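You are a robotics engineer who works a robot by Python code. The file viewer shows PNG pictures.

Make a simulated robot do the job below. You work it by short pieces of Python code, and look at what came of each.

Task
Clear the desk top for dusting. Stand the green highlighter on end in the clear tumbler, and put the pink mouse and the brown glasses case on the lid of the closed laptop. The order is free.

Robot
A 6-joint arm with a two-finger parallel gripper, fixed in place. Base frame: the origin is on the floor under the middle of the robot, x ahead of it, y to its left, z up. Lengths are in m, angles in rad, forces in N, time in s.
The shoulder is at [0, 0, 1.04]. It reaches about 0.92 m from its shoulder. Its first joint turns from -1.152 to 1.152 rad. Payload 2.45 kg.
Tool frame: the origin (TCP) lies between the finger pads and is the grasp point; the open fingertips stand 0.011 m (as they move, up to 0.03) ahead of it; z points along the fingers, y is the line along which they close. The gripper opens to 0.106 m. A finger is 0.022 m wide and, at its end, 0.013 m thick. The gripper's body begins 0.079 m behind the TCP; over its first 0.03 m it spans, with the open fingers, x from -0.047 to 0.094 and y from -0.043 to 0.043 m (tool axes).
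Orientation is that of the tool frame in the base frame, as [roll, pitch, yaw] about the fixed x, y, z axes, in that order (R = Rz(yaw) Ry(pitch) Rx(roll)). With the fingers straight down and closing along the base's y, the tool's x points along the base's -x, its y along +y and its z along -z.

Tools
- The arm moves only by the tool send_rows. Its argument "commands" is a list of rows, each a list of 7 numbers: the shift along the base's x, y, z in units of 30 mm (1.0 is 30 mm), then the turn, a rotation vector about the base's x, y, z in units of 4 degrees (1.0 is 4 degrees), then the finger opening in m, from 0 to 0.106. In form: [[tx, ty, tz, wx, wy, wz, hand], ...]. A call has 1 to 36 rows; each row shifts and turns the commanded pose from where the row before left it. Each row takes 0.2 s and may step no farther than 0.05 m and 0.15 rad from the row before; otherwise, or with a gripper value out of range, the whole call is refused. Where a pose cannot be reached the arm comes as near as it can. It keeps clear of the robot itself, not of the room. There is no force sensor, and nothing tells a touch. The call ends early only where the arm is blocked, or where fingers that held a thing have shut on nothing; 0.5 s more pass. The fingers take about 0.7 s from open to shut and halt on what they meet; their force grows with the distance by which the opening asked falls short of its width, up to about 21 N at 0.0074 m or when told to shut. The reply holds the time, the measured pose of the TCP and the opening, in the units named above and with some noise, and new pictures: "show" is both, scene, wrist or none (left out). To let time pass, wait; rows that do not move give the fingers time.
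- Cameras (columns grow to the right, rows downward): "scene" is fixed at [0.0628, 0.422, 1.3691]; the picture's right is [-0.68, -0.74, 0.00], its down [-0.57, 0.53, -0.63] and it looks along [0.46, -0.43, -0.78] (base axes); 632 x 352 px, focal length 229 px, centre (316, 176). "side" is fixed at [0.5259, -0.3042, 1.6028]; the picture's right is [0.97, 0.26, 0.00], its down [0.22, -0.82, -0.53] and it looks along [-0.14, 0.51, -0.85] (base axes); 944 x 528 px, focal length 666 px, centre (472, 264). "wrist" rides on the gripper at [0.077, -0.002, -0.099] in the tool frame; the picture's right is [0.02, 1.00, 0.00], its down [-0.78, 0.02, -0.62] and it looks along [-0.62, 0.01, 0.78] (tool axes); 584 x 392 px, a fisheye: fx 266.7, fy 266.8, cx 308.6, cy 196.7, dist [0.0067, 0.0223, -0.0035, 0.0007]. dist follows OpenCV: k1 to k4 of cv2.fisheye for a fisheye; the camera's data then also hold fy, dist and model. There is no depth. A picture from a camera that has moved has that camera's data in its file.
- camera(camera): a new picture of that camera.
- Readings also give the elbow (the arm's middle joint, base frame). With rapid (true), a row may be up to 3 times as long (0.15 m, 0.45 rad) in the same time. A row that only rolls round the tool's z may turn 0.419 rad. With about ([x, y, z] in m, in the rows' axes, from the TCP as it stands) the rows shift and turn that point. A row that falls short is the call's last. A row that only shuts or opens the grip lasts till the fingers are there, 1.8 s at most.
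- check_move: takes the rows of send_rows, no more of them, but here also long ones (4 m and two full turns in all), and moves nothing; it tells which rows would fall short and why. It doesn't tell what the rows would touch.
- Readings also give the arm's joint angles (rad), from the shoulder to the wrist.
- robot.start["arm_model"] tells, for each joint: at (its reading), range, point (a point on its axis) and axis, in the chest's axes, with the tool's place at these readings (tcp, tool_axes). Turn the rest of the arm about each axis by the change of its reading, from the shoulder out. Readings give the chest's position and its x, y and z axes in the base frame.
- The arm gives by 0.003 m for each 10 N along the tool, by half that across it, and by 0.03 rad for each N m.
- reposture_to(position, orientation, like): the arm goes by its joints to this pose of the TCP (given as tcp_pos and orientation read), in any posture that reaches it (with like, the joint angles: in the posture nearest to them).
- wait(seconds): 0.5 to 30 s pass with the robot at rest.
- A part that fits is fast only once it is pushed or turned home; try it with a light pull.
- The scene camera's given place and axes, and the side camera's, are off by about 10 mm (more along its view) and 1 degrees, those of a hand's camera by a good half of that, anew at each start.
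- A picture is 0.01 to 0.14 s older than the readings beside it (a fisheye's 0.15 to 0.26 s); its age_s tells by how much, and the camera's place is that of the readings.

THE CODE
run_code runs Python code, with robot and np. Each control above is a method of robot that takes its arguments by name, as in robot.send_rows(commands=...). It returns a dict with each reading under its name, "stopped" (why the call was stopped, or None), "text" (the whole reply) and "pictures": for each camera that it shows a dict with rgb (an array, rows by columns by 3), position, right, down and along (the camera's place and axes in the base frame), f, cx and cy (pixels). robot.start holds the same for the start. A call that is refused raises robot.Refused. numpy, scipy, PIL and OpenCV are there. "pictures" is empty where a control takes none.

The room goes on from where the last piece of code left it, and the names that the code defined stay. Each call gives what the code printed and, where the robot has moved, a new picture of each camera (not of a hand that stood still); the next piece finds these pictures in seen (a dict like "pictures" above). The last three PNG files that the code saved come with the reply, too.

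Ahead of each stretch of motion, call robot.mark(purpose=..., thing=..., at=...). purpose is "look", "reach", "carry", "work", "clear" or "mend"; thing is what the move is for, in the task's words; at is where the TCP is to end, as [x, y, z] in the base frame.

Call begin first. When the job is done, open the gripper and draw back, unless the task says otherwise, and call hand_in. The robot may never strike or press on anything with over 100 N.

Request:
begin()

```text
The code runs in /workdir/runs/start0.
t: 0.0
tcp_pos: [0.2075, 0.2353, 1.0075]
orientation: [3.139, 0.001, -3.14]
gripper_width: 0.1059
joint angles: [-0.845, -0.166, 0.0, 1.981, 0.0, 1.569, 0.845]
elbow: [-0.0332, -0.0406, 1.3502]
chest position: [0.0003, -0.0002, 1.0397]
chest axes: [[1.0, 0.0004, 0.0], [-0.0004, 1.0, 0.0], [0.0, 0.0, 1.0]]
at 0 s; pictures: scene, wrist, side
```

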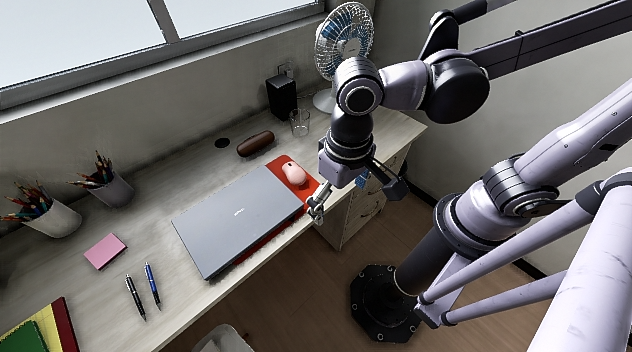

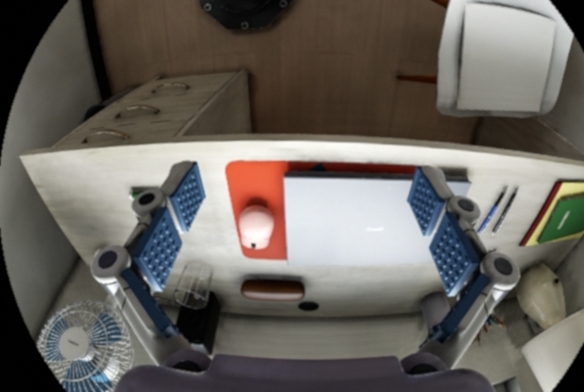

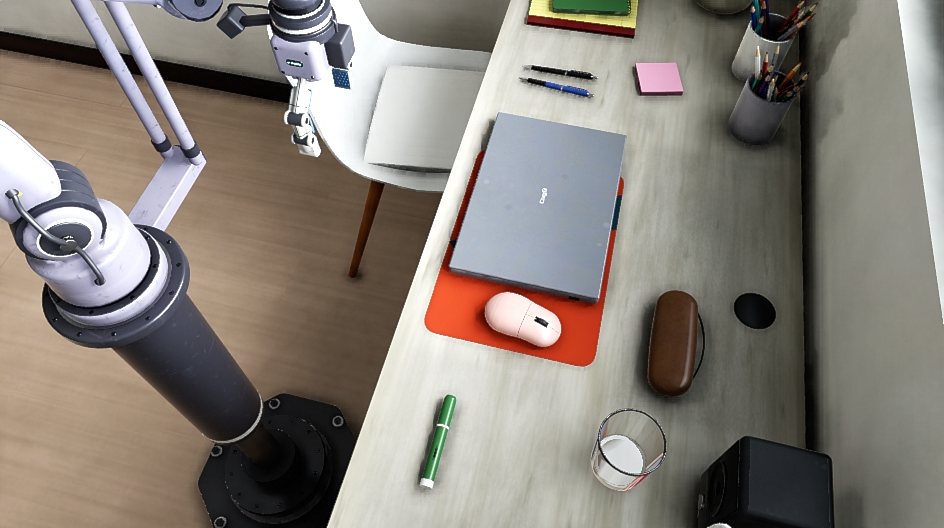

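```python
import cv2, json
from PIL import Image
st=robot.start
print(st.keys())
print(st['text'])
print(st['arm_model'])
for k,p in st['pictures'].items():
    print(k,{a:(b if a!='rgb' else b.shape) for a,b in p.items()})
def save(p,name,box=None,s=3):
    im=Image.fromarray(np.array(p['rgb']).astype(np.uint8))
    if box: im=im.crop(box)
    im=im.resize((int(im.width*s),int(im.height*s)),Image.BICUBIC); im.save(name)
P0=st['pictures']
save(P0['side'],'side.png',(380,230,800,528),3.5)
save(P0['scene'],'scene.png',(150,60,450,300),5)
save(P0['wrist'],'wrist.png',None,2.5)
```

```text
dict_keys(['stopped', 'text', 't', 'tcp_pos', 'orientation', 'gripper_width', 'joint angles', 'elbow', 'chest position', 'chest axes', 'pictures', 'arm_model'])
t: 0.0
tcp_pos: [0.2075, 0.2353, 1.0075]
orientation: [3.139, 0.001, -3.14]
gripper_width: 0.1059
joint angles: [-0.845, -0.166, 0.0, 1.981, 0.0, 1.569, 0.845]
elbow: [-0.0332, -0.0406, 1.3502]
chest position: [0.0003, -0.0002, 1.0397]
chest axes: [[1.0, 0.0004, 0.0], [-0.0004, 1.0, 0.0], [0.0, 0.0, 1.0]]
{'at': [-0.84526, -0.16563, 0.0, 1.98077, 0.00087, 1.56905, 0.84422], 'range': [[-1.11701, 1.11701], [-0.90757, 1.46608], [0.0, 0.0], [0.48869, 2.9147], [-2.86234, 2.86234], [-2.00713, 2.00713], [-3.00197, 3.00197]], 'point': [[0.0, 0.0, -0.115], [0.0, 0.0, 0.0], [-0.0102, -0.0115, 0.0923], [-0.0341, -0.0385, 0.3077], [0.1411, 0.1591, 0.1929], [0.2075, 0.2339, 0.1929], [0.2075, 0.234, 0.1289]], 'axis': [[0.0, 0.0, -1.0], [0.0, 0.0, 0.0], [0.0, 0.0, 0.0], [0.0, 0.0, 0.0], [0.6636, 0.7481, 0.0], [-0.7481, 0.6636, 0.0008], [0.0005, 0.0018, -1.0]], 'slides': [False, False, False, False, False, False, False], 'tcp': [0.2076, 0.2343, -0.0331], 'tool_axes': [[-1.0, -0.001, -0.0005], [-0.0009, 1.0, 0.0018], [0.0005, 0.0018, -1.0]]}
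scene {'position': array([0.0628, 0.422 , 1.3691]), 'right': array([-0.6774, -0.7356,  0.    ]), 'down': array([-0.5715,  0.5263, -0.6296]), 'along': array([ 0.4632, -0.4265, -0.7769]), 'f': 228.6, 'cx': 316.0, 'cy': 176.0, 'age_s': 0.038, 'rgb': (352, 632, 3)}
wrist {'position': array([0.1301, 0.2319, 1.1065]), 'right': array([-0.0236,  0.9997,  0.0014]), 'down': array([0.7837, 0.0176, 0.6209]), 'along': array([ 0.6207,  0.0158, -0.7839]), 'f': 266.7, 'cx': 308.6, 'cy': 196.7, 'fy': 266.8, 'dist': array([ 0.0067,  0.0223, -0.0035,  0.0007]), 'model': 'fisheye', 'age_s': 0.197, 'rgb': (392, 584, 3)}
side {'position': array([ 0.5259, -0.3042,  1.6028]), 'right': array([0.9666, 0.2564, 0.    ]), 'down': array([ 0.2176, -0.8202, -0.5291]), 'along': array([-0.1357,  0.5114, -0.8486]), 'f': 665.9, 'cx': 472.0, 'cy': 264.0, 'age_s': 0.11, 'rgb': (528, 944, 3)}
at 0 s; pictures: side.png, scene.png, wrist.png
```

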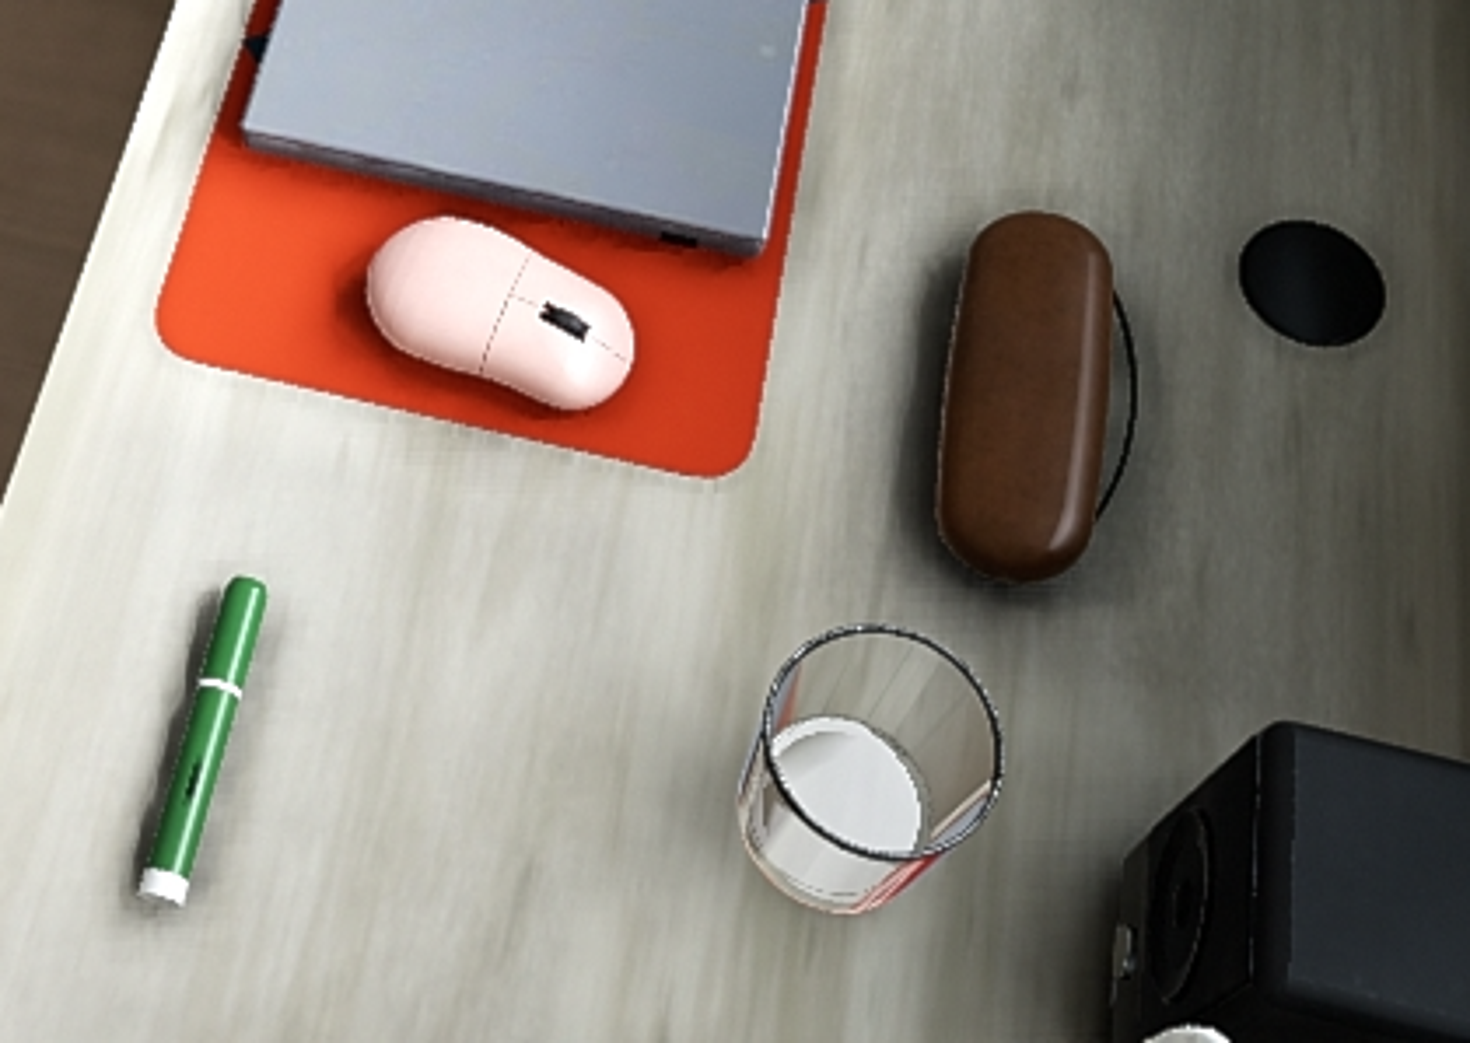

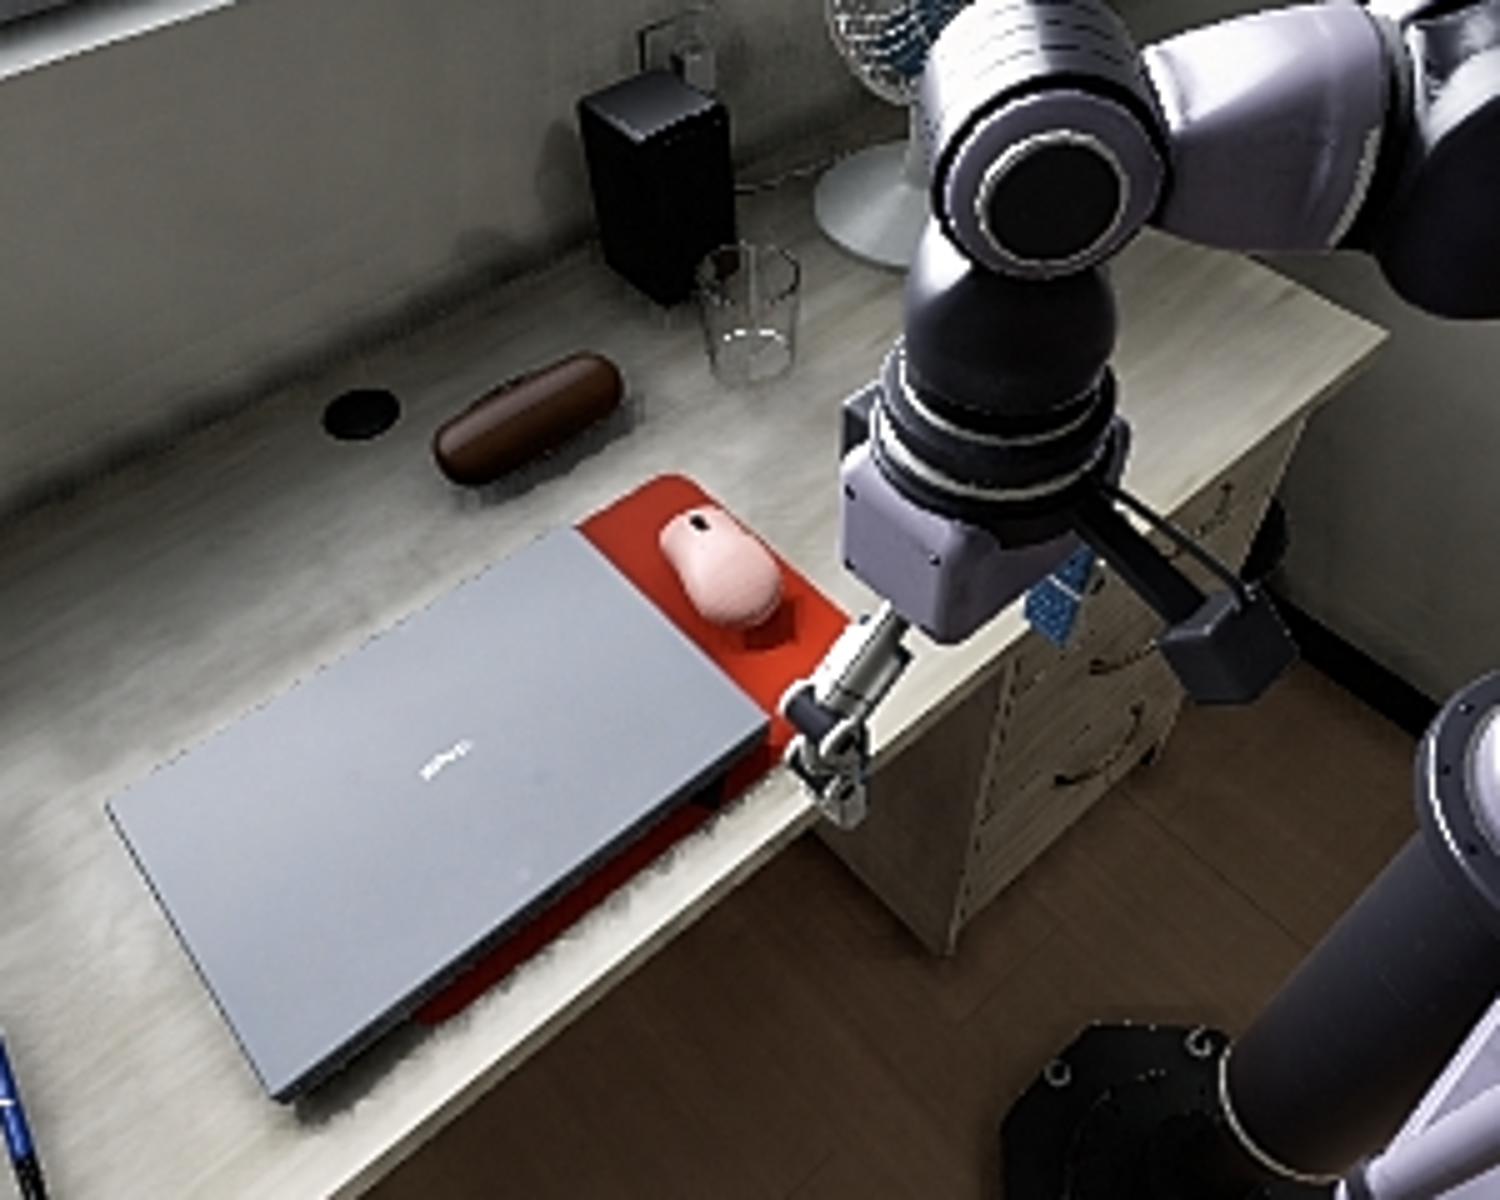

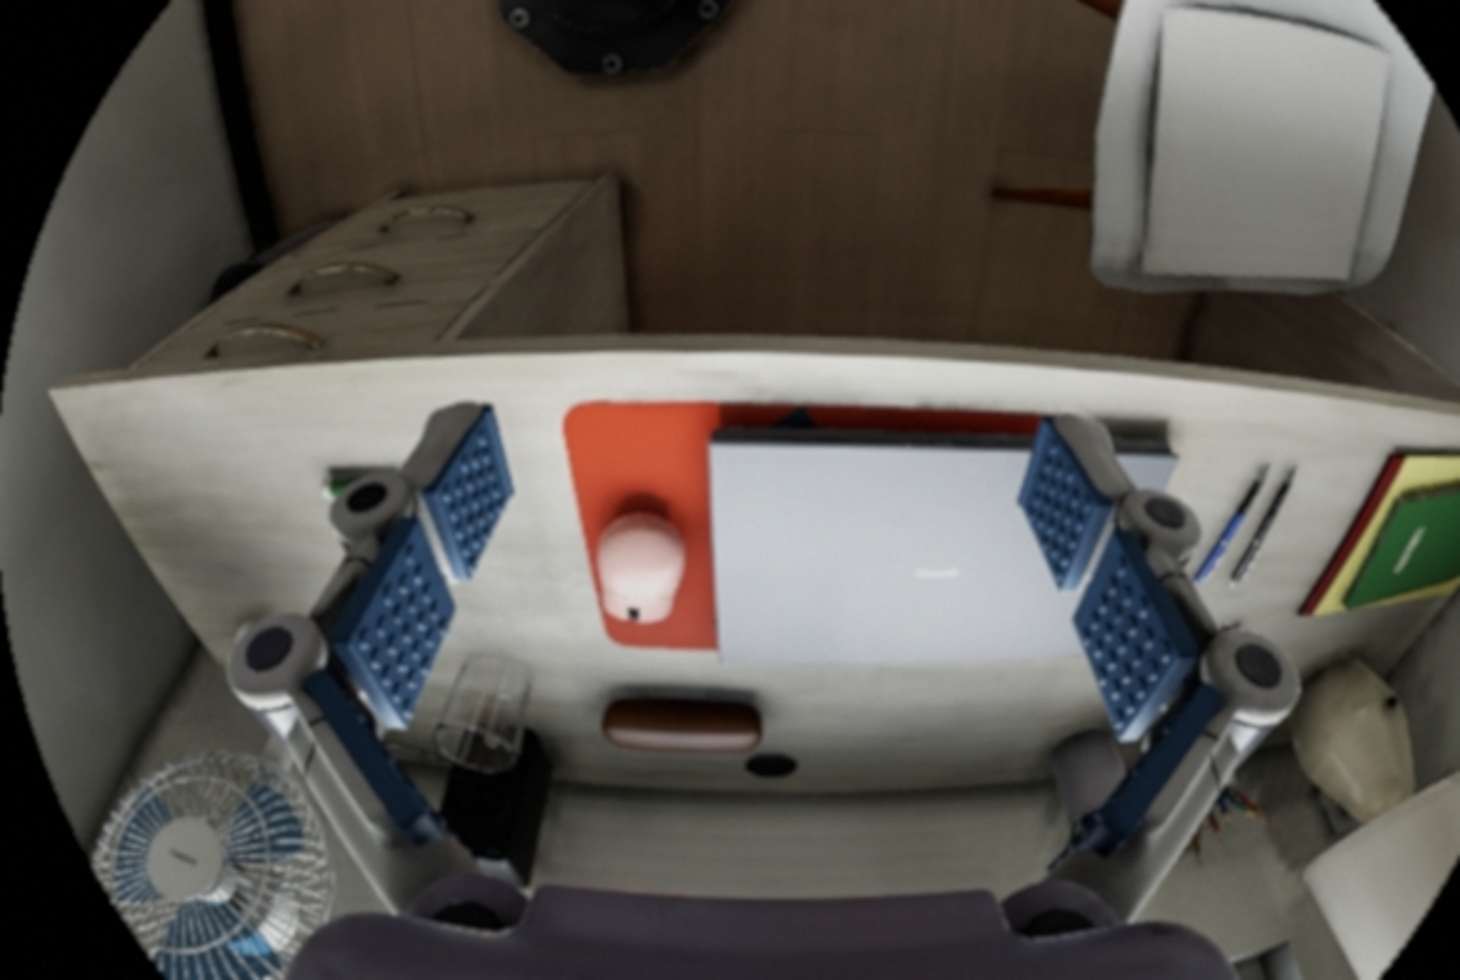

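```python
from scipy.spatial.transform import Rotation as Rot
from scipy.optimize import least_squares
def ray(p,uv):
    u,v=uv
    x=(u-p['cx'])/p['f']; y=(v-p['cy'])/p.get('fy',p['f'])
    if p.get('model')=='fisheye':
        rd=np.hypot(x,y); k=p['dist']; th=rd
        for _ in range(20):
            th=th-(th*(1+k[0]*th**2+k[1]*th**4+k[2]*th**6+k[3]*th**8)-rd)/(1+3*k[0]*th**2+5*k[1]*th**4+7*k[2]*th**6+9*k[3]*th**8)
        d=np.array([np.sin(th)*x/max(rd,1e-9),np.sin(th)*y/max(rd,1e-9),np.cos(th)])
    else: d=np.array([x,y,1.])
    d=d[0]*np.array(p['right'])+d[1]*np.array(p['down'])+d[2]*np.array(p['along'])
    return np.array(p['position']),d/np.linalg.norm(d)
def proj(p,X):
    d=np.array(X)-p['position']; c=np.array([d@p['right'],d@p['down'],d@p['along']])
    if p.get('model')=='fisheye':
        r=np.hypot(c[0],c[1]); th=np.arctan2(r,c[2]); k=p['dist']
        rd=th*(1+k[0]*th**2+k[1]*th**4+k[2]*th**6+k[3]*th**8)
        return np.array([p['cx']+p['f']*rd*c[0]/max(r,1e-9),p['cy']+p['fy']*rd*c[1]/max(r,1e-9)])
    return np.array([p['cx']+p['f']*c[0]/c[2],p['cy']+p['f']*c[1]/c[2]])
def onz(p,uv,z):
    o,d=ray(p,uv); return o+d*(z-o[2])/d[2]
def tri(obs):
    A=np.zeros((3,3));b=np.zeros(3)
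    for p,uv in obs:
        o,d=ray(p,uv); M=np.eye(3)-np.outer(d,d); A+=M;b+=M@o
    X=np.linalg.solve(A,b)
    return X,[np.round(proj(p,X)-uv,1) for p,uv in obs]
np.set_printoptions(precision=4,suppress=True)
S,C,W=P0['side'],P0['scene'],P0['wrist']
sd=lambda u,v:(380+u/3.5,230+v/3.5)
sc=lambda u,v:(150+u/5,60+v/5)
wr=lambda u,v:(u/2.5,v/2.5)
F={'lap--':[(S,sd(243,128)),(C,sc(770,716)),(W,wr(711,442))],
'lap+-':[(S,sd(765,240)),(C,sc(575,525)),(W,wr(721,661))],
'lap-+':[(S,(498.5,112.5)),(C,sc(275,1095)),(W,wr(1176,455))],
'lap++':[(S,(626,134.5)),(C,sc(107,803))],
'grommet':[(S,sd(1312,283)),(C,sc(362,414)),(W,wr(771,765))],
'logo':[(S,(544,196)),(C,sc(446,759)),(W,wr(937,573))],
'wheel':[(S,sd(565,320)),(C,sc(699,521)),(W,wr(634,613))],
'deskc':[(C,sc(1390,333)),(W,wr(50,390))],
'rim':[(S,sd(882,742)),(C,sc(748,270)),(W,wr(480,745))],
}
for k,o in F.items(): print(k,*tri(o))
save(S,'side.png',(420,0,820,280),3.5)
save(S,'side2.png',(200,0,420,180),5)
save(C,'scene.png',(0,150,300,352),5)
```

```text
lap-- [0.3637 0.1939 0.7639] [array([ 3. , -2.5]), array([0.3, 1.6]), array([-4.1,  0.4])]
lap+- [0.5825 0.1939 0.7646] [array([ 0.2, -1.7]), array([-1.2,  0.7]), array([-3.1, -0.4])]
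lap-+ [0.3593 0.5157 0.7691] [array([ 2. , -3.5]), array([1.6, 1.5]), array([-2.7,  0.4])]
lap++ [0.5785 0.5141 0.7706] [array([ 1.3, -1.2]), array([1.1, 0.3])]
grommet [0.8076 0.2427 0.7453] [array([ 0.6, -1.2]), array([-0.4,  1.1]), array([-1.8,  0.6])]
logo [0.4714 0.3568 0.7681] [array([ 1.8, -3. ]), array([0.3, 1.1]), array([-3. , -0.1])]
wheel [0.5131 0.1314 0.776 ] [array([ 2. , -1.8]), array([-0.1,  1.2]), array([-2.7,  0.4])]
deskc [ 0.3238 -0.4974  0.7148] [array([-0.2, -0.1]), array([-0.2, -0.3])]
rim [ 0.6483 -0.0264  0.8313] [array([ 1.8, -1.3]), array([-0.9,  1.7]), array([-3.5,  1. ])]
at 0 s; pictures: side.png, side2.png, scene.png
```

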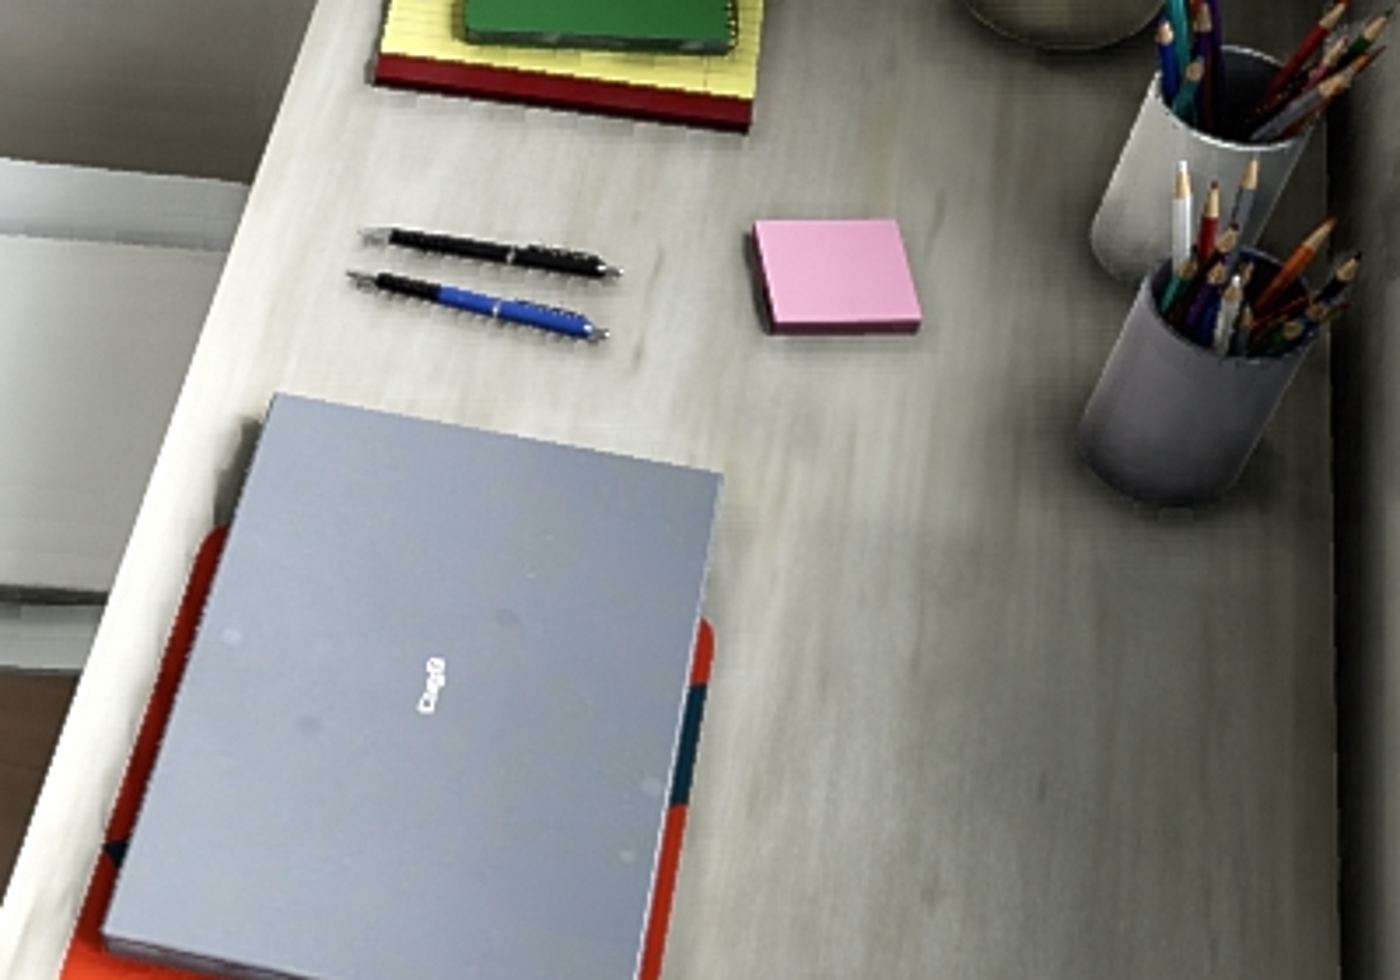

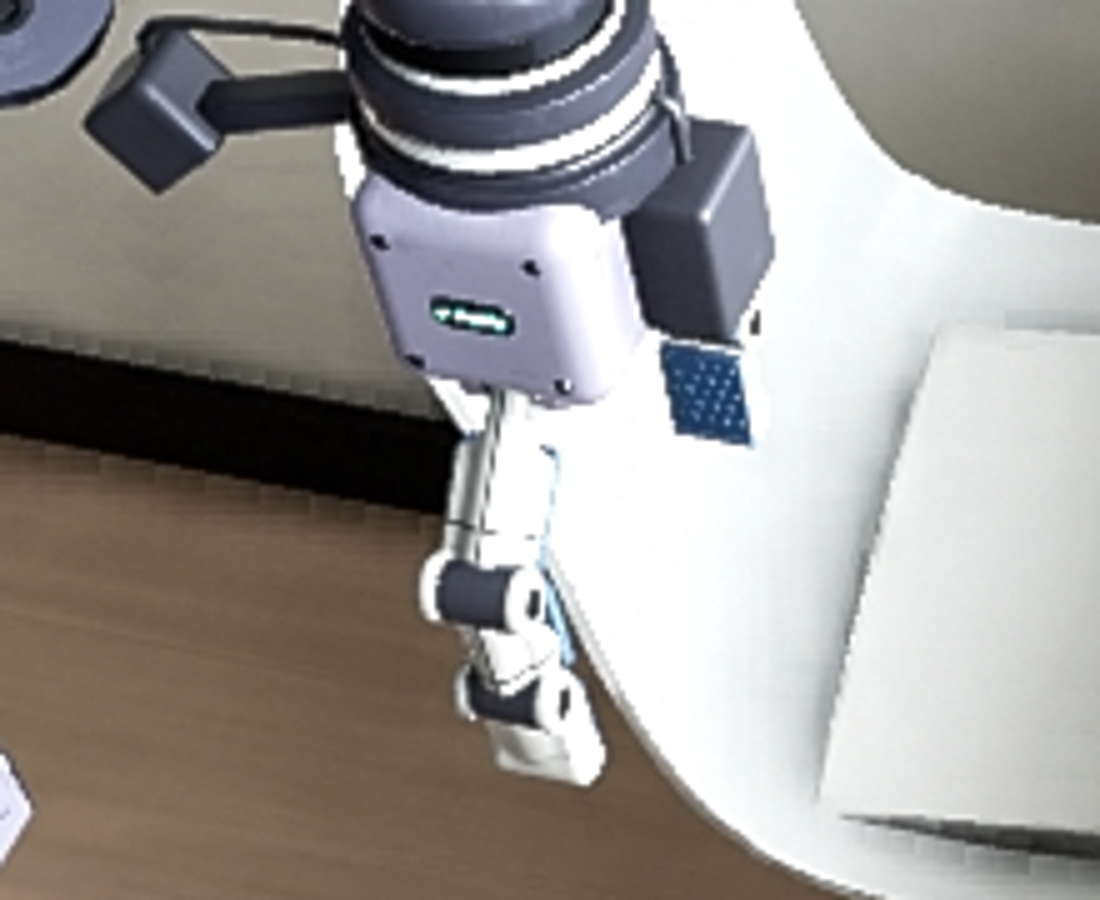

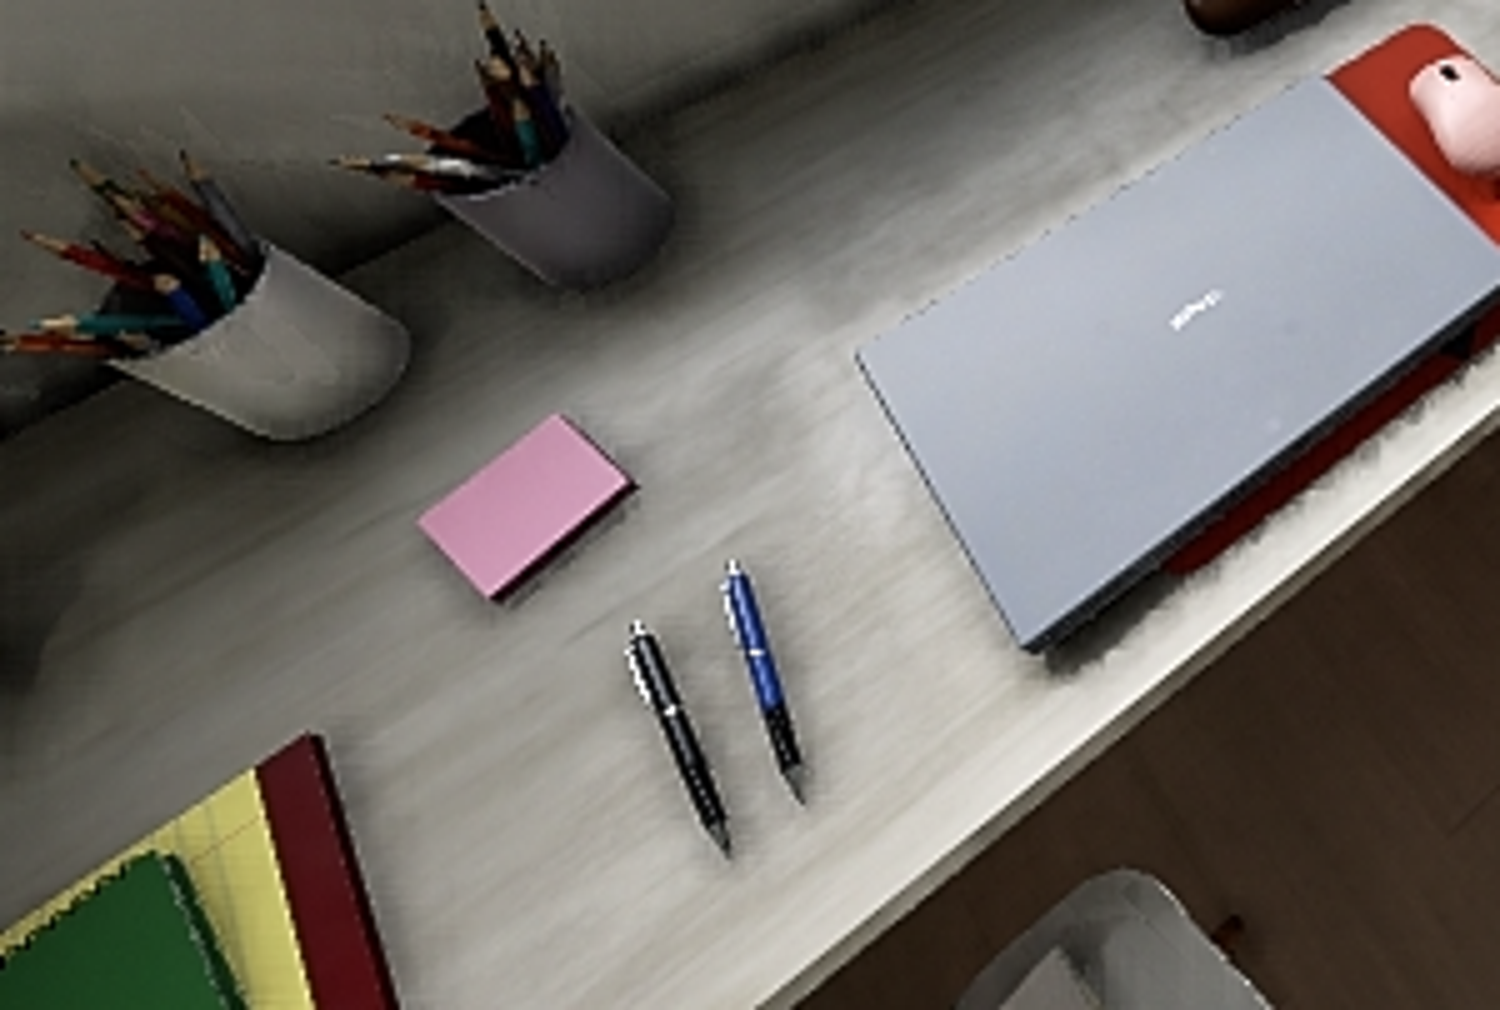

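```python
def Rof(r): return Rot.from_euler('xyz',r['orientation']).as_matrix()
views={'S':dict(p=S,cam='side'),'C':dict(p=C,cam='scene'),'W0':dict(p=W,cam='wrist')}
def corr(p,c):
    q=dict(p); M=np.array([p['right'],p['down'],p['along']]).T
    U,_,Vt=np.linalg.svd(M); M=U@Vt
    M2=M@Rot.from_rotvec(c[3:]).as_matrix()
    q['position']=np.array(p['position'])+M@c[:3]; q['right'],q['down'],q['along']=M2.T
    return q
s2=lambda u,v:(420+u/3.5,v/3.5)
c2=lambda u,v:(u/5,150+v/5)
OBS={'lap--':{'S':sd(243,128),'C':sc(770,716),'W0':wr(711,442)},
'lap+-':{'S':sd(765,240),'C':sc(575,525),'W0':wr(721,661)},
'lap-+':{'S':s2(274,393),'C':c2(1024,646),'W0':wr(1176,455)},
'lap++':{'S':s2(724,474),'C':c2(856,353)},
'grommet':{'S':sd(1312,283),'C':sc(362,414),'W0':wr(771,765)},
'logo':{'S':s2(431,685),'C':sc(446,759),'W0':wr(937,573)},
'wheel':{'S':sd(565,320),'C':sc(699,521),'W0':wr(634,613)},
'deskc':{'C':sc(1390,333),'W0':wr(50,390)},
'note1':{'S':s2(772,321),'C':c2(632,482)},
'note2':{'S':s2(921,319),'C':c2(559,413)},
'note3':{'S':s2(895,219),'C':c2(416,522)},
'note4':{'S':s2(754,221),'C':c2(489,598)},
'penb':{'S':s2(497,308),'C':c2(755,652)},
'penk':{'S':s2(513,255),'C':c2(670,710)},
'penbt':{'S':s2(347,272),'C':c2(803,803),'W0':wr(1267,465)},
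'penkt':{'S':s2(360,233),'C':c2(729,857),'W0':wr(1293,467)},
'pad':{'S':s2(750,124),'C':c2(310,733),'W0':wr(1299,614)},
}
GROUP={'lid':['lap--','lap+-','lap-+','lap++','logo'],'desk':['grommet','deskc'],'note':['note1','note2','note3','note4']}
TOBS={} # tool points: name -> list of (view cam, tcp, R, uv)
REL=[('penbt','desk',0.004,0.002),('penkt','desk',0.004,0.002),('penb','desk',0.008,0.003),('penk','desk',0.008,0.003)]
cams=['side','scene','wrist']
def bundle(verbose=True):
    names=list(OBS); gs=list(GROUP); tn=list(TOBS)
    X0=np.array([tri([(views[v]['p'],uv) for v,uv in OBS[n].items()])[0] for n in names])
    x0=np.r_[np.zeros(18),X0.ravel(),[np.mean([X0[names.index(n),2] for n in GROUP[g]]) for g in gs],np.zeros(3*len(tn))]
    N=len(names)
    def un(x): return x[:18].reshape(3,6),x[18:18+3*N].reshape(N,3),x[18+3*N:18+3*N+len(gs)],x[18+3*N+len(gs):].reshape(-1,3)
    def res(x):
        c,X,Z,T=un(x); r=[]
        for i in range(3):
            k=0.55 if i==2 else 1
            r+=list(c[i]/(k*np.array([.007,.007,.012,.012,.012,.012])))
        V={v:corr(d['p'],c[cams.index(d['cam'])]) for v,d in views.items()}
        for i,n in enumerate(names):
            for v,uv in OBS[n].items(): r+=list((proj(V[v],X[i])-uv)/(0.6 if v[0]=='W' else 0.5))
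        for j,g in enumerate(gs):
            for n in GROUP[g]: r.append((X[names.index(n),2]-Z[j])/0.001)
        for n,g,dz,s in REL: r.append((X[names.index(n),2]-Z[gs.index(g)]-dz)/s)
        for j,n in enumerate(tn):
            for v,t,R,uv in TOBS[n]: r+=list((proj(V[v],t+R@T[j])-uv)/0.7)
            r+=list(T[j]/1.0)
        return np.array(r)
    s=least_squares(res,x0,loss='soft_l1',f_scale=2,x_scale=0.01)
    c,X,Z,T=un(s.x); sig=np.sqrt(np.diag(np.linalg.pinv(s.jac.T@s.jac))); sc_,sX,sZ,sT=un(sig)
    V={v:corr(d['p'],c[cams.index(d['cam'])]) for v,d in views.items()}
    if verbose:
        print('cost',s.cost); print(c); print(dict(zip(gs,Z.round(4))),sZ)
        for i,n in enumerate(names): print(n,X[i],sX[i],{v:tuple(np.round(proj(V[v],X[i])-uv,1).tolist()) for v,uv in OBS[n].items()})
        for j,n in enumerate(tn): print('T',n,T[j],sT[j],[np.round(proj(V[v],t+R@T[j])-uv,1).tolist() for v,t,R,uv in TOBS[n]])
    return dict(zip(cams,c)),dict(zip(names,X)),dict(zip(gs,Z)),V
CC,PX,ZZ,V=bundle()
zd=ZZ['desk']
for n,uv,h in [('mouse back',sd(367,280),.018),('mouse front',sd(632,362),.015),('mouse L',sd(470,218),.025),('mouse R',sd(430,363),.012),('case+y',sd(1043,212),.03),('case-y',sd(1013,582),.018),('caseL',sd(946,400),.022),('caseR',sd(1107,400),.022),('hl cap',sd(249,577),.01),('hl end',sd(161,897),.008)]:
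    print(n,onz(V['S'],uv,zd+h))
```

```text
cost 12.289128254311494
[[ 0.0002  0.0015  0.003   0.0099  0.0069  0.0096]
 [ 0.0006  0.0042 -0.0042 -0.0003 -0.0074 -0.0025]
 [-0.0005  0.0013 -0.0005 -0.0015 -0.0002 -0.0015]]
{'lid': np.float64(0.7651), 'desk': np.float64(0.7435), 'note': np.float64(0.7534)} [0.0072 0.0079 0.0079]
lap-- [0.365  0.1994 0.7651] [0.0049 0.0039 0.0071] {'S': (0.1, -0.0), 'C': (0.2, 0.5), 'W0': (-0.2, 0.3)}
lap+- [0.5868 0.1994 0.7648] [0.007  0.0044 0.0072] {'S': (-0.3, 0.0), 'C': (-1.3, -0.6), 'W0': (-0.3, -0.1)}
lap-+ [0.3637 0.526  0.7649] [0.0054 0.0065 0.0073] {'S': (-0.1, 0.1), 'C': (0.1, 0.2), 'W0': (0.2, 0.5)}
lap++ [0.5871 0.5269 0.7648] [0.0075 0.007  0.0073] {'S': (-0.2, 0.0), 'C': (-0.3, -0.4)}
grommet [0.813  0.2479 0.7436] [0.0101 0.0054 0.0079] {'S': (0.1, -0.0), 'C': (0.2, 0.2), 'W0': (0.0, 0.1)}
logo [0.4749 0.3634 0.766 ] [0.006  0.005  0.0072] {'S': (0.3, 0.2), 'C': (0.0, 0.1), 'W0': (0.1, -0.6)}
wheel [0.5147 0.1363 0.777 ] [0.0061 0.0042 0.007 ] {'S': (-0.0, 0.1), 'C': (0.2, 0.2), 'W0': (0.2, 0.2)}
deskc [ 0.3135 -0.4482  0.7436] [0.0059 0.012  0.008 ] {'C': (0.1, -0.1), 'W0': (0.1, -0.0)}
note1 [0.599  0.6513 0.7534] [0.008  0.0086 0.0079] {'S': (0.0, -0.0), 'C': (0.0, -0.0)}
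note2 [0.6733 0.6712 0.7534] [0.0089 0.0091 0.0079] {'S': (-0.1, 0.1), 'C': (-0.1, -0.1)}
note3 [0.6539 0.745  0.7534] [0.0089 0.0101 0.008 ] {'S': (0.0, -0.1), 'C': (0.1, 0.0)}
note4 [0.5812 0.7246 0.7534] [0.008  0.0096 0.008 ] {'S': (0.0, 0.0), 'C': (-0.0, 0.0)}
penb [0.46   0.6304 0.7503] [0.0065 0.0082 0.0079] {'S': (0.3, -0.4), 'C': (0.6, 0.2)}
penk [0.461  0.6712 0.7505] [0.0066 0.0088 0.008 ] {'S': (0.1, -0.2), 'C': (0.3, 0.1)}
penbt [0.378  0.6382 0.7483] [0.0058 0.0082 0.0079] {'S': (-0.1, 0.2), 'C': (-0.3, -0.2), 'W0': (0.1, -0.4)}
penkt [0.3786 0.6711 0.7475] [0.0059 0.0087 0.008 ] {'S': (0.1, -0.1), 'C': (-0.0, -0.3), 'W0': (0.2, -0.6)}
pad [0.5696 0.8062 0.7505] [0.0081 0.011  0.0083] {'S': (-0.2, 0.2), 'C': (-0.2, 0.2), 'W0': (-0.5, 0.5)}
mouse back [0.4326 0.143  0.7615]
mouse front [0.5441 0.1343 0.7585]
mouse L [0.4677 0.1778 0.7685]
mouse R [0.4654 0.1155 0.7555]
case+y [0.6951 0.2353 0.7735]
case-y [0.7001 0.0767 0.7615]
caseL [0.6669 0.1446 0.7655]
caseR [0.7284 0.1602 0.7655]
hl cap [0.4183 0.0107 0.7535]
hl end [ 0.419  -0.112   0.7515]
at 0 s; pictures: none, as the robot has not moved
```

```python
def projN(p,X):
    d=X-p['position']; c=np.stack([d@p['right'],d@p['down'],d@p['along']],-1)
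    if p.get('model')=='fisheye':
        r=np.maximum(np.hypot(c[...,0],c[...,1]),1e-9); th=np.arctan2(r,c[...,2]); k=p['dist']
        rd=th*(1+k[0]*th**2+k[1]*th**4+k[2]*th**6+k[3]*th**8)
        return np.stack([p['cx']+p['f']*rd*c[...,0]/r,p['cy']+p['fy']*rd*c[...,1]/r],-1)
    return np.stack([p['cx']+p['f']*c[...,0]/c[...,2],p['cy']+p['f']*c[...,1]/c[...,2]],-1)
def ortho(p,x0,x1,y0,y1,z,res=0.00025,grid=0.02):
    xs=np.arange(x0,x1,res); ys=np.arange(y1,y0,-res)
    X=np.stack(list(np.meshgrid(xs,ys))+[np.full((len(ys),len(xs)),z)],-1)
    uv=(projN(p,X)-0.5).astype(np.float32)
    im=cv2.remap(np.array(p['rgb']).astype(np.uint8),uv[...,0],uv[...,1],cv2.INTER_CUBIC)
    ov=im.copy()
    for x in np.arange(np.ceil(x0/grid-1e-6)*grid,x1,grid):
        u=int(round((x-x0)/res)); cv2.line(ov,(u,0),(u,len(ys)),(0,255,255),1); cv2.putText(im,'%.2f'%x,(u+2,12),0,0.42,(255,255,0),1); cv2.putText(ov,'%.2f'%x,(u+2,12),0,0.42,(255,255,0),1)
    for y in np.arange(np.ceil(y0/grid-1e-6)*grid,y1,grid):
        v=int(round((y1-y)/res)); cv2.line(ov,(0,v),(len(xs),v),(0,255,255),1); cv2.putText(im,'%.2f'%y,(2,v-2),0,0.42,(0,0,255),1); cv2.putText(ov,'%.2f'%y,(2,v-2),0,0.42,(0,0,255),1)
    return cv2.addWeighted(im,0.6,ov,0.4,0)
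Image.fromarray(ortho(V['S'],0.38,0.78,-0.14,0.26,0.76,res=0.00035)).save('o.png')
Rdown=np.diag([-1.,1,-1])
Rz=lambda a:Rot.from_euler('z',a,degrees=True).as_matrix()
Ry=lambda a:Rot.from_euler('y',a,degrees=True).as_matrix()
def ori(yaw,tilt=0):  # tilt>0: fingers lean toward the camera's side (camera on top)
    return Rz(yaw)@Ry(tilt)@Rdown
cmd={'p':np.array(st['tcp_pos'],float),'R':Rof(st),'g':0.106}
def longrows(poses):
    p,R=cmd['p'],cmd['R']; rows=[]
    for q,Q in poses:
        rows.append(list((np.array(q)-p)/0.03)+list(Rot.from_matrix(Q@R.T).as_rotvec()/np.radians(4))+[0.08]); p,R=np.array(q),Q
    return [[float(a) for a in r] for r in rows]
print(ori(90,40),ori(0,-50))
r=robot.check_move(commands=longrows([((0.48,0.14,0.78),ori(-5)),((0.42,0.3,0.80),ori(-5)),((0.70,0.155,0.78),ori(90)),((0.53,0.36,0.80),ori(90)),((0.42,0.0,0.78),ori(90,40)),((0.45,-0.02,0.98),ori(60,0)),((0.63,-0.02,0.99),ori(0,-50)),((0.63,-0.02,0.87),ori(0,-50))]))
print(r['text'])
```

```text
[[-0.     -1.     -0.    ]
 [-0.766   0.     -0.6428]
 [ 0.6428  0.     -0.766 ]] [[-0.6428  0.      0.766 ]
 [ 0.      1.      0.    ]
 [-0.766   0.     -0.6428]]
would fall short: row 3, 4 (row 3: joint 2 at its end (1 is at the shoulder); short by 0.032 m and 0.175 rad; another posture of the arm reaches the last pose)
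at 0 s; pictures: scene, wrist, side, o.png
```

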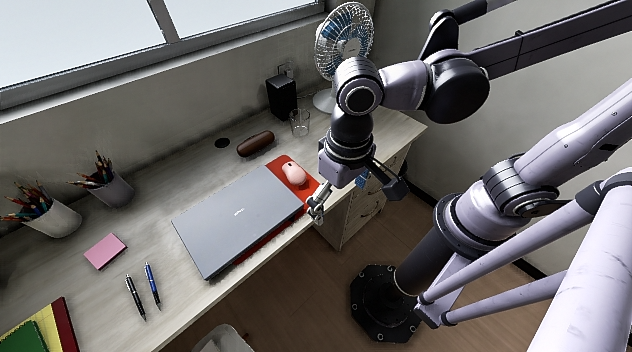

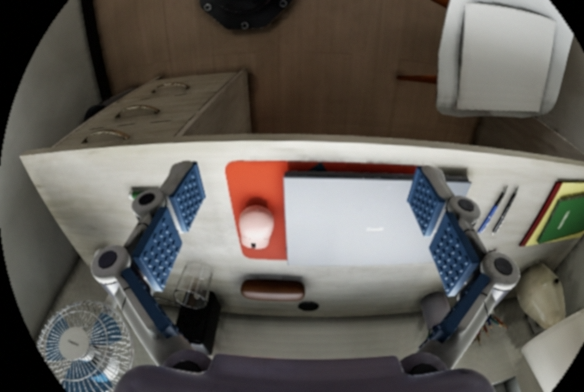

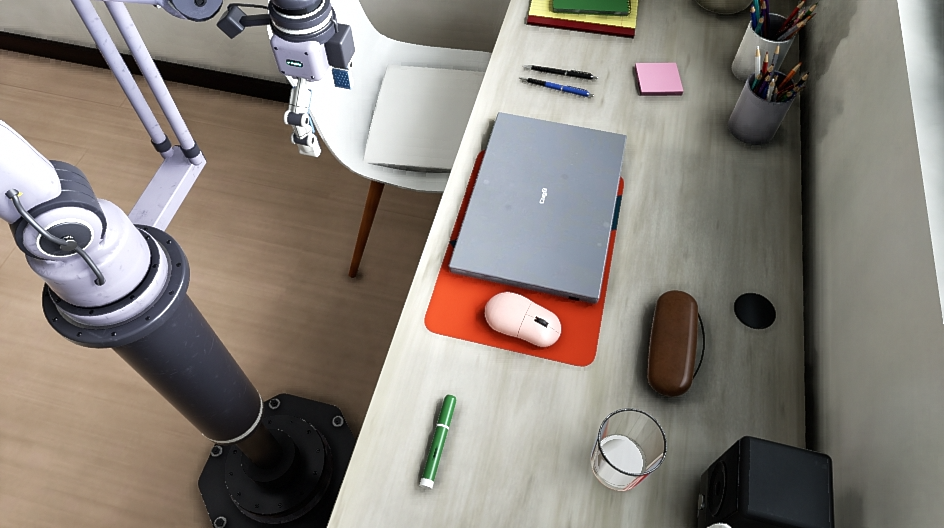

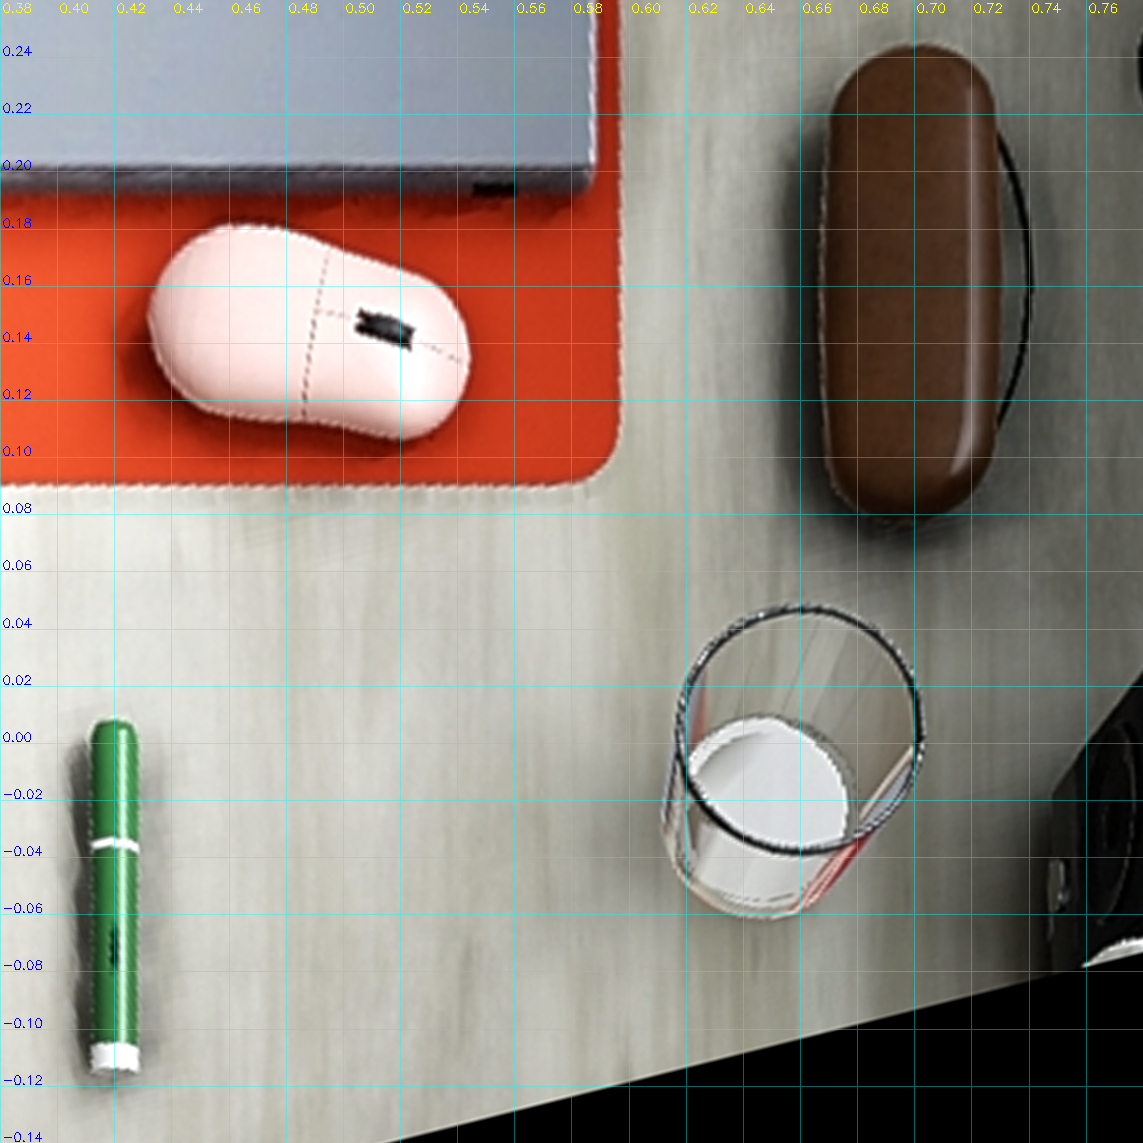

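```python
from scipy.interpolate import PchipInterpolator
def ik(p,R):
    w=np.array(p)-0.226*R[:,2]; az=np.arctan2(w[1],w[0]); r=np.hypot(w[0],w[1])-0.1; z=w[2]-1.04
    d=np.hypot(r,z); a=np.arctan2(r,z)
    q2=a-np.arccos(np.clip((0.312**2+d*d-0.288**2)/(2*0.312*d),-1,1)); q4=a+np.arccos(np.clip((0.288**2+d*d-0.312**2)/(2*0.288*d),-1,1))
    zz=Rz(-np.degrees(az))@R[:,2]
    return dict(w=w.round(3),q1=round(-az,3),q2=round(q2,3),q4=round(q4,3),q5=round(np.arctan2(zz[1],-zz[2]),3),q6=round(np.arccos(zz[0]),3),d=round(d,3))
def plan(wps,v=0.04,w=0.12,nmin=3,ramp=2.0):
    """wps: (pos,R,grip) waypoints; a smooth path through them, eased at both ends"""
    ps=[cmd['p']]+[np.array(a[0],float) for a in wps]; Rs=[cmd['R']]+[a[1] for a in wps]; gs=[cmd['g']]+[a[2] for a in wps]
    vs=[a[3] if len(a)>3 else v for a in wps]
    seg=[max(np.linalg.norm(ps[i+1]-ps[i])/vs[i],Rot.from_matrix(Rs[i+1]@Rs[i].T).magnitude()/w,1e-3) for i in range(len(wps))]
    T=np.r_[0,np.cumsum(seg)]
    fp=PchipInterpolator(T,np.array(ps)); fr=PchipInterpolator(T,np.array([Rot.from_matrix(R@Rs[0].T).as_rotvec() for R in Rs]))
    n=max(nmin,int(np.ceil(T[-1]+ramp)))
    while True:
        k=np.arange(n)+0.5; sp=np.minimum(1,np.minimum(k,n-k)/ramp+0.1); t=np.cumsum(sp)/sp.sum()*T[-1]
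        rows=[];poses=[];p,R=ps[0],Rs[0];ok=True
        for ti in t:
            q=fp(ti);Q=Rot.from_rotvec(fr(ti)).as_matrix()@Rs[0]; rv=Rot.from_matrix(Q@R.T).as_rotvec()
            if np.linalg.norm(q-p)>0.049 or np.linalg.norm(rv)>0.147: ok=False
            rows.append([float(a) for a in np.r_[(q-p)/0.03,rv/np.radians(4),np.clip(np.interp(ti,T,gs),0,0.106)]]); poses.append((q,Q)); p,R=q,Q
        if ok: return rows,poses
        n+=1
LOG=[]
def report(r):
    print('t',r['t'],'tcp',r['tcp_pos'],'cmd',cmd['p'],'rot err',Rot.from_matrix(Rof(r)@cmd['R'].T).as_rotvec(),'w',r['gripper_width'],'stopped',r['stopped'],r['joint angles']); LOG.append(r)
def go(wps,extra=[],**k):
    rows,poses=plan(wps,**k); rows+=[[0,0,0,0,0,0,g] for g in extra]
    assert len(rows)<=36,len(rows)
    r=robot.send_rows(commands=rows)
    cmd.update(p=poses[-1][0],R=poses[-1][1],g=rows[-1][6]); print(len(rows),'rows'); report(r); return r
def grip(gs):
    r=robot.send_rows(commands=[[0,0,0,0,0,0,g] for g in gs]); cmd['g']=gs[-1]; report(r); return r
robot.mark(purpose='reach',thing='pink mouse',at=[0.48,0.141,0.835])
r=go([((0.40,0.16,0.93),ori(-6),0.095),((0.48,0.141,0.835),ori(-8),0.084)])
```

```text
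11 rows
t 2.7 tcp [0.4806, 0.1417, 0.8333] cmd [0.48  0.141 0.835] rot err [0.004  0.0025 0.004 ] w 0.0845 stopped None [-0.283, 0.733, 0.0, 2.407, 0.003, 1.573, 0.421]
at 3 s; pictures: scene, wrist, side
```

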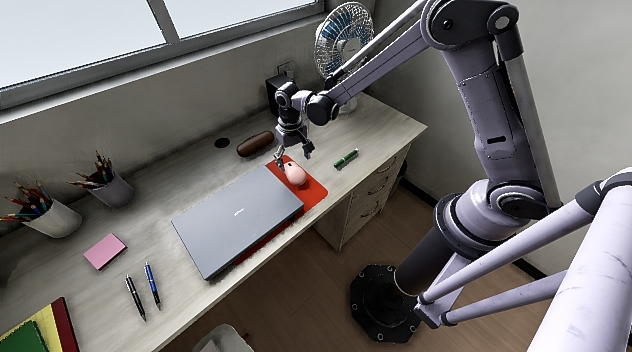

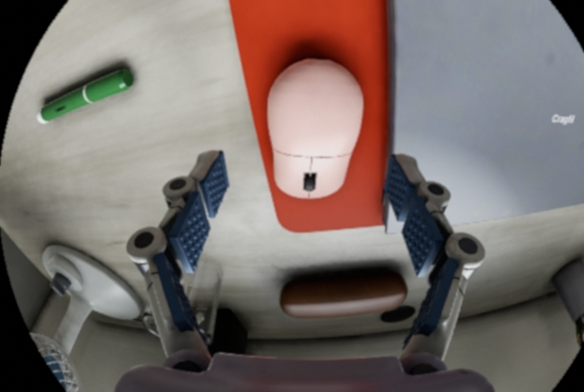

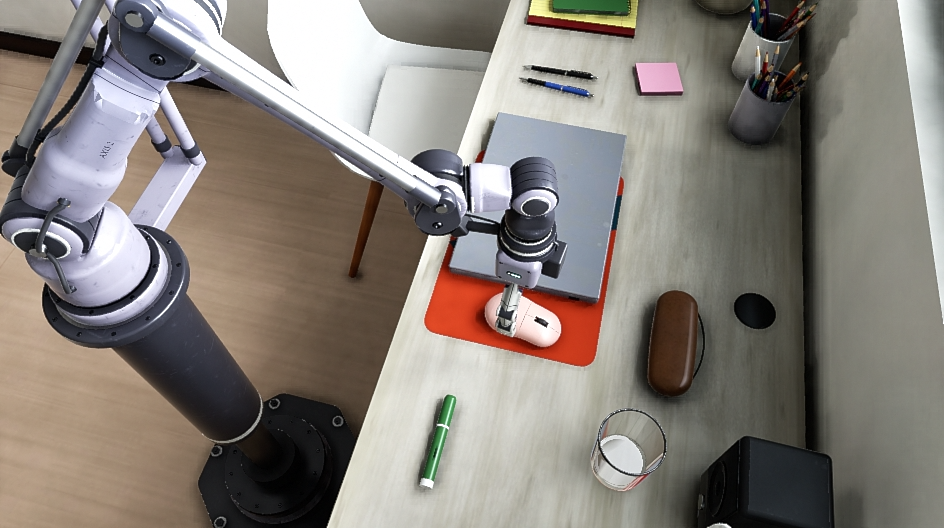

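```python
def snap(cam,n=4):
    rs=[robot.camera(camera=cam) for _ in range(n)]; ps=[r['pictures'][cam] for r in rs]
    p=dict(ps[0])
    for k in ['rgb','position','right','down','along']: p[k]=np.mean([np.array(q[k],float) for q in ps],0)
    p['tcp']=np.mean([r['tcp_pos'] for r in rs],0) if 'tcp_pos' in rs[0] else None
    p['R']=Rot.from_matrix([Rof(r) for r in rs]).mean().as_matrix() if 'orientation' in rs[0] else None
    return p
W1=snap('wrist');S1=snap('side',2);C1=snap('scene',2)
print(W1['tcp'],W1['position'],seen['wrist']['position'])
save(W1,'wrist.png',(0,0,300,392),4)
save(W1,'wrist2.png',(250,0,584,392),4)
save(S1,'side.png',(460,210,620,360),8)
```

```text
None [0.4056 0.1482 0.9322] [0.4056 0.1482 0.9322]
at 3 s; pictures: wrist.png, wrist2.png, side.png
```

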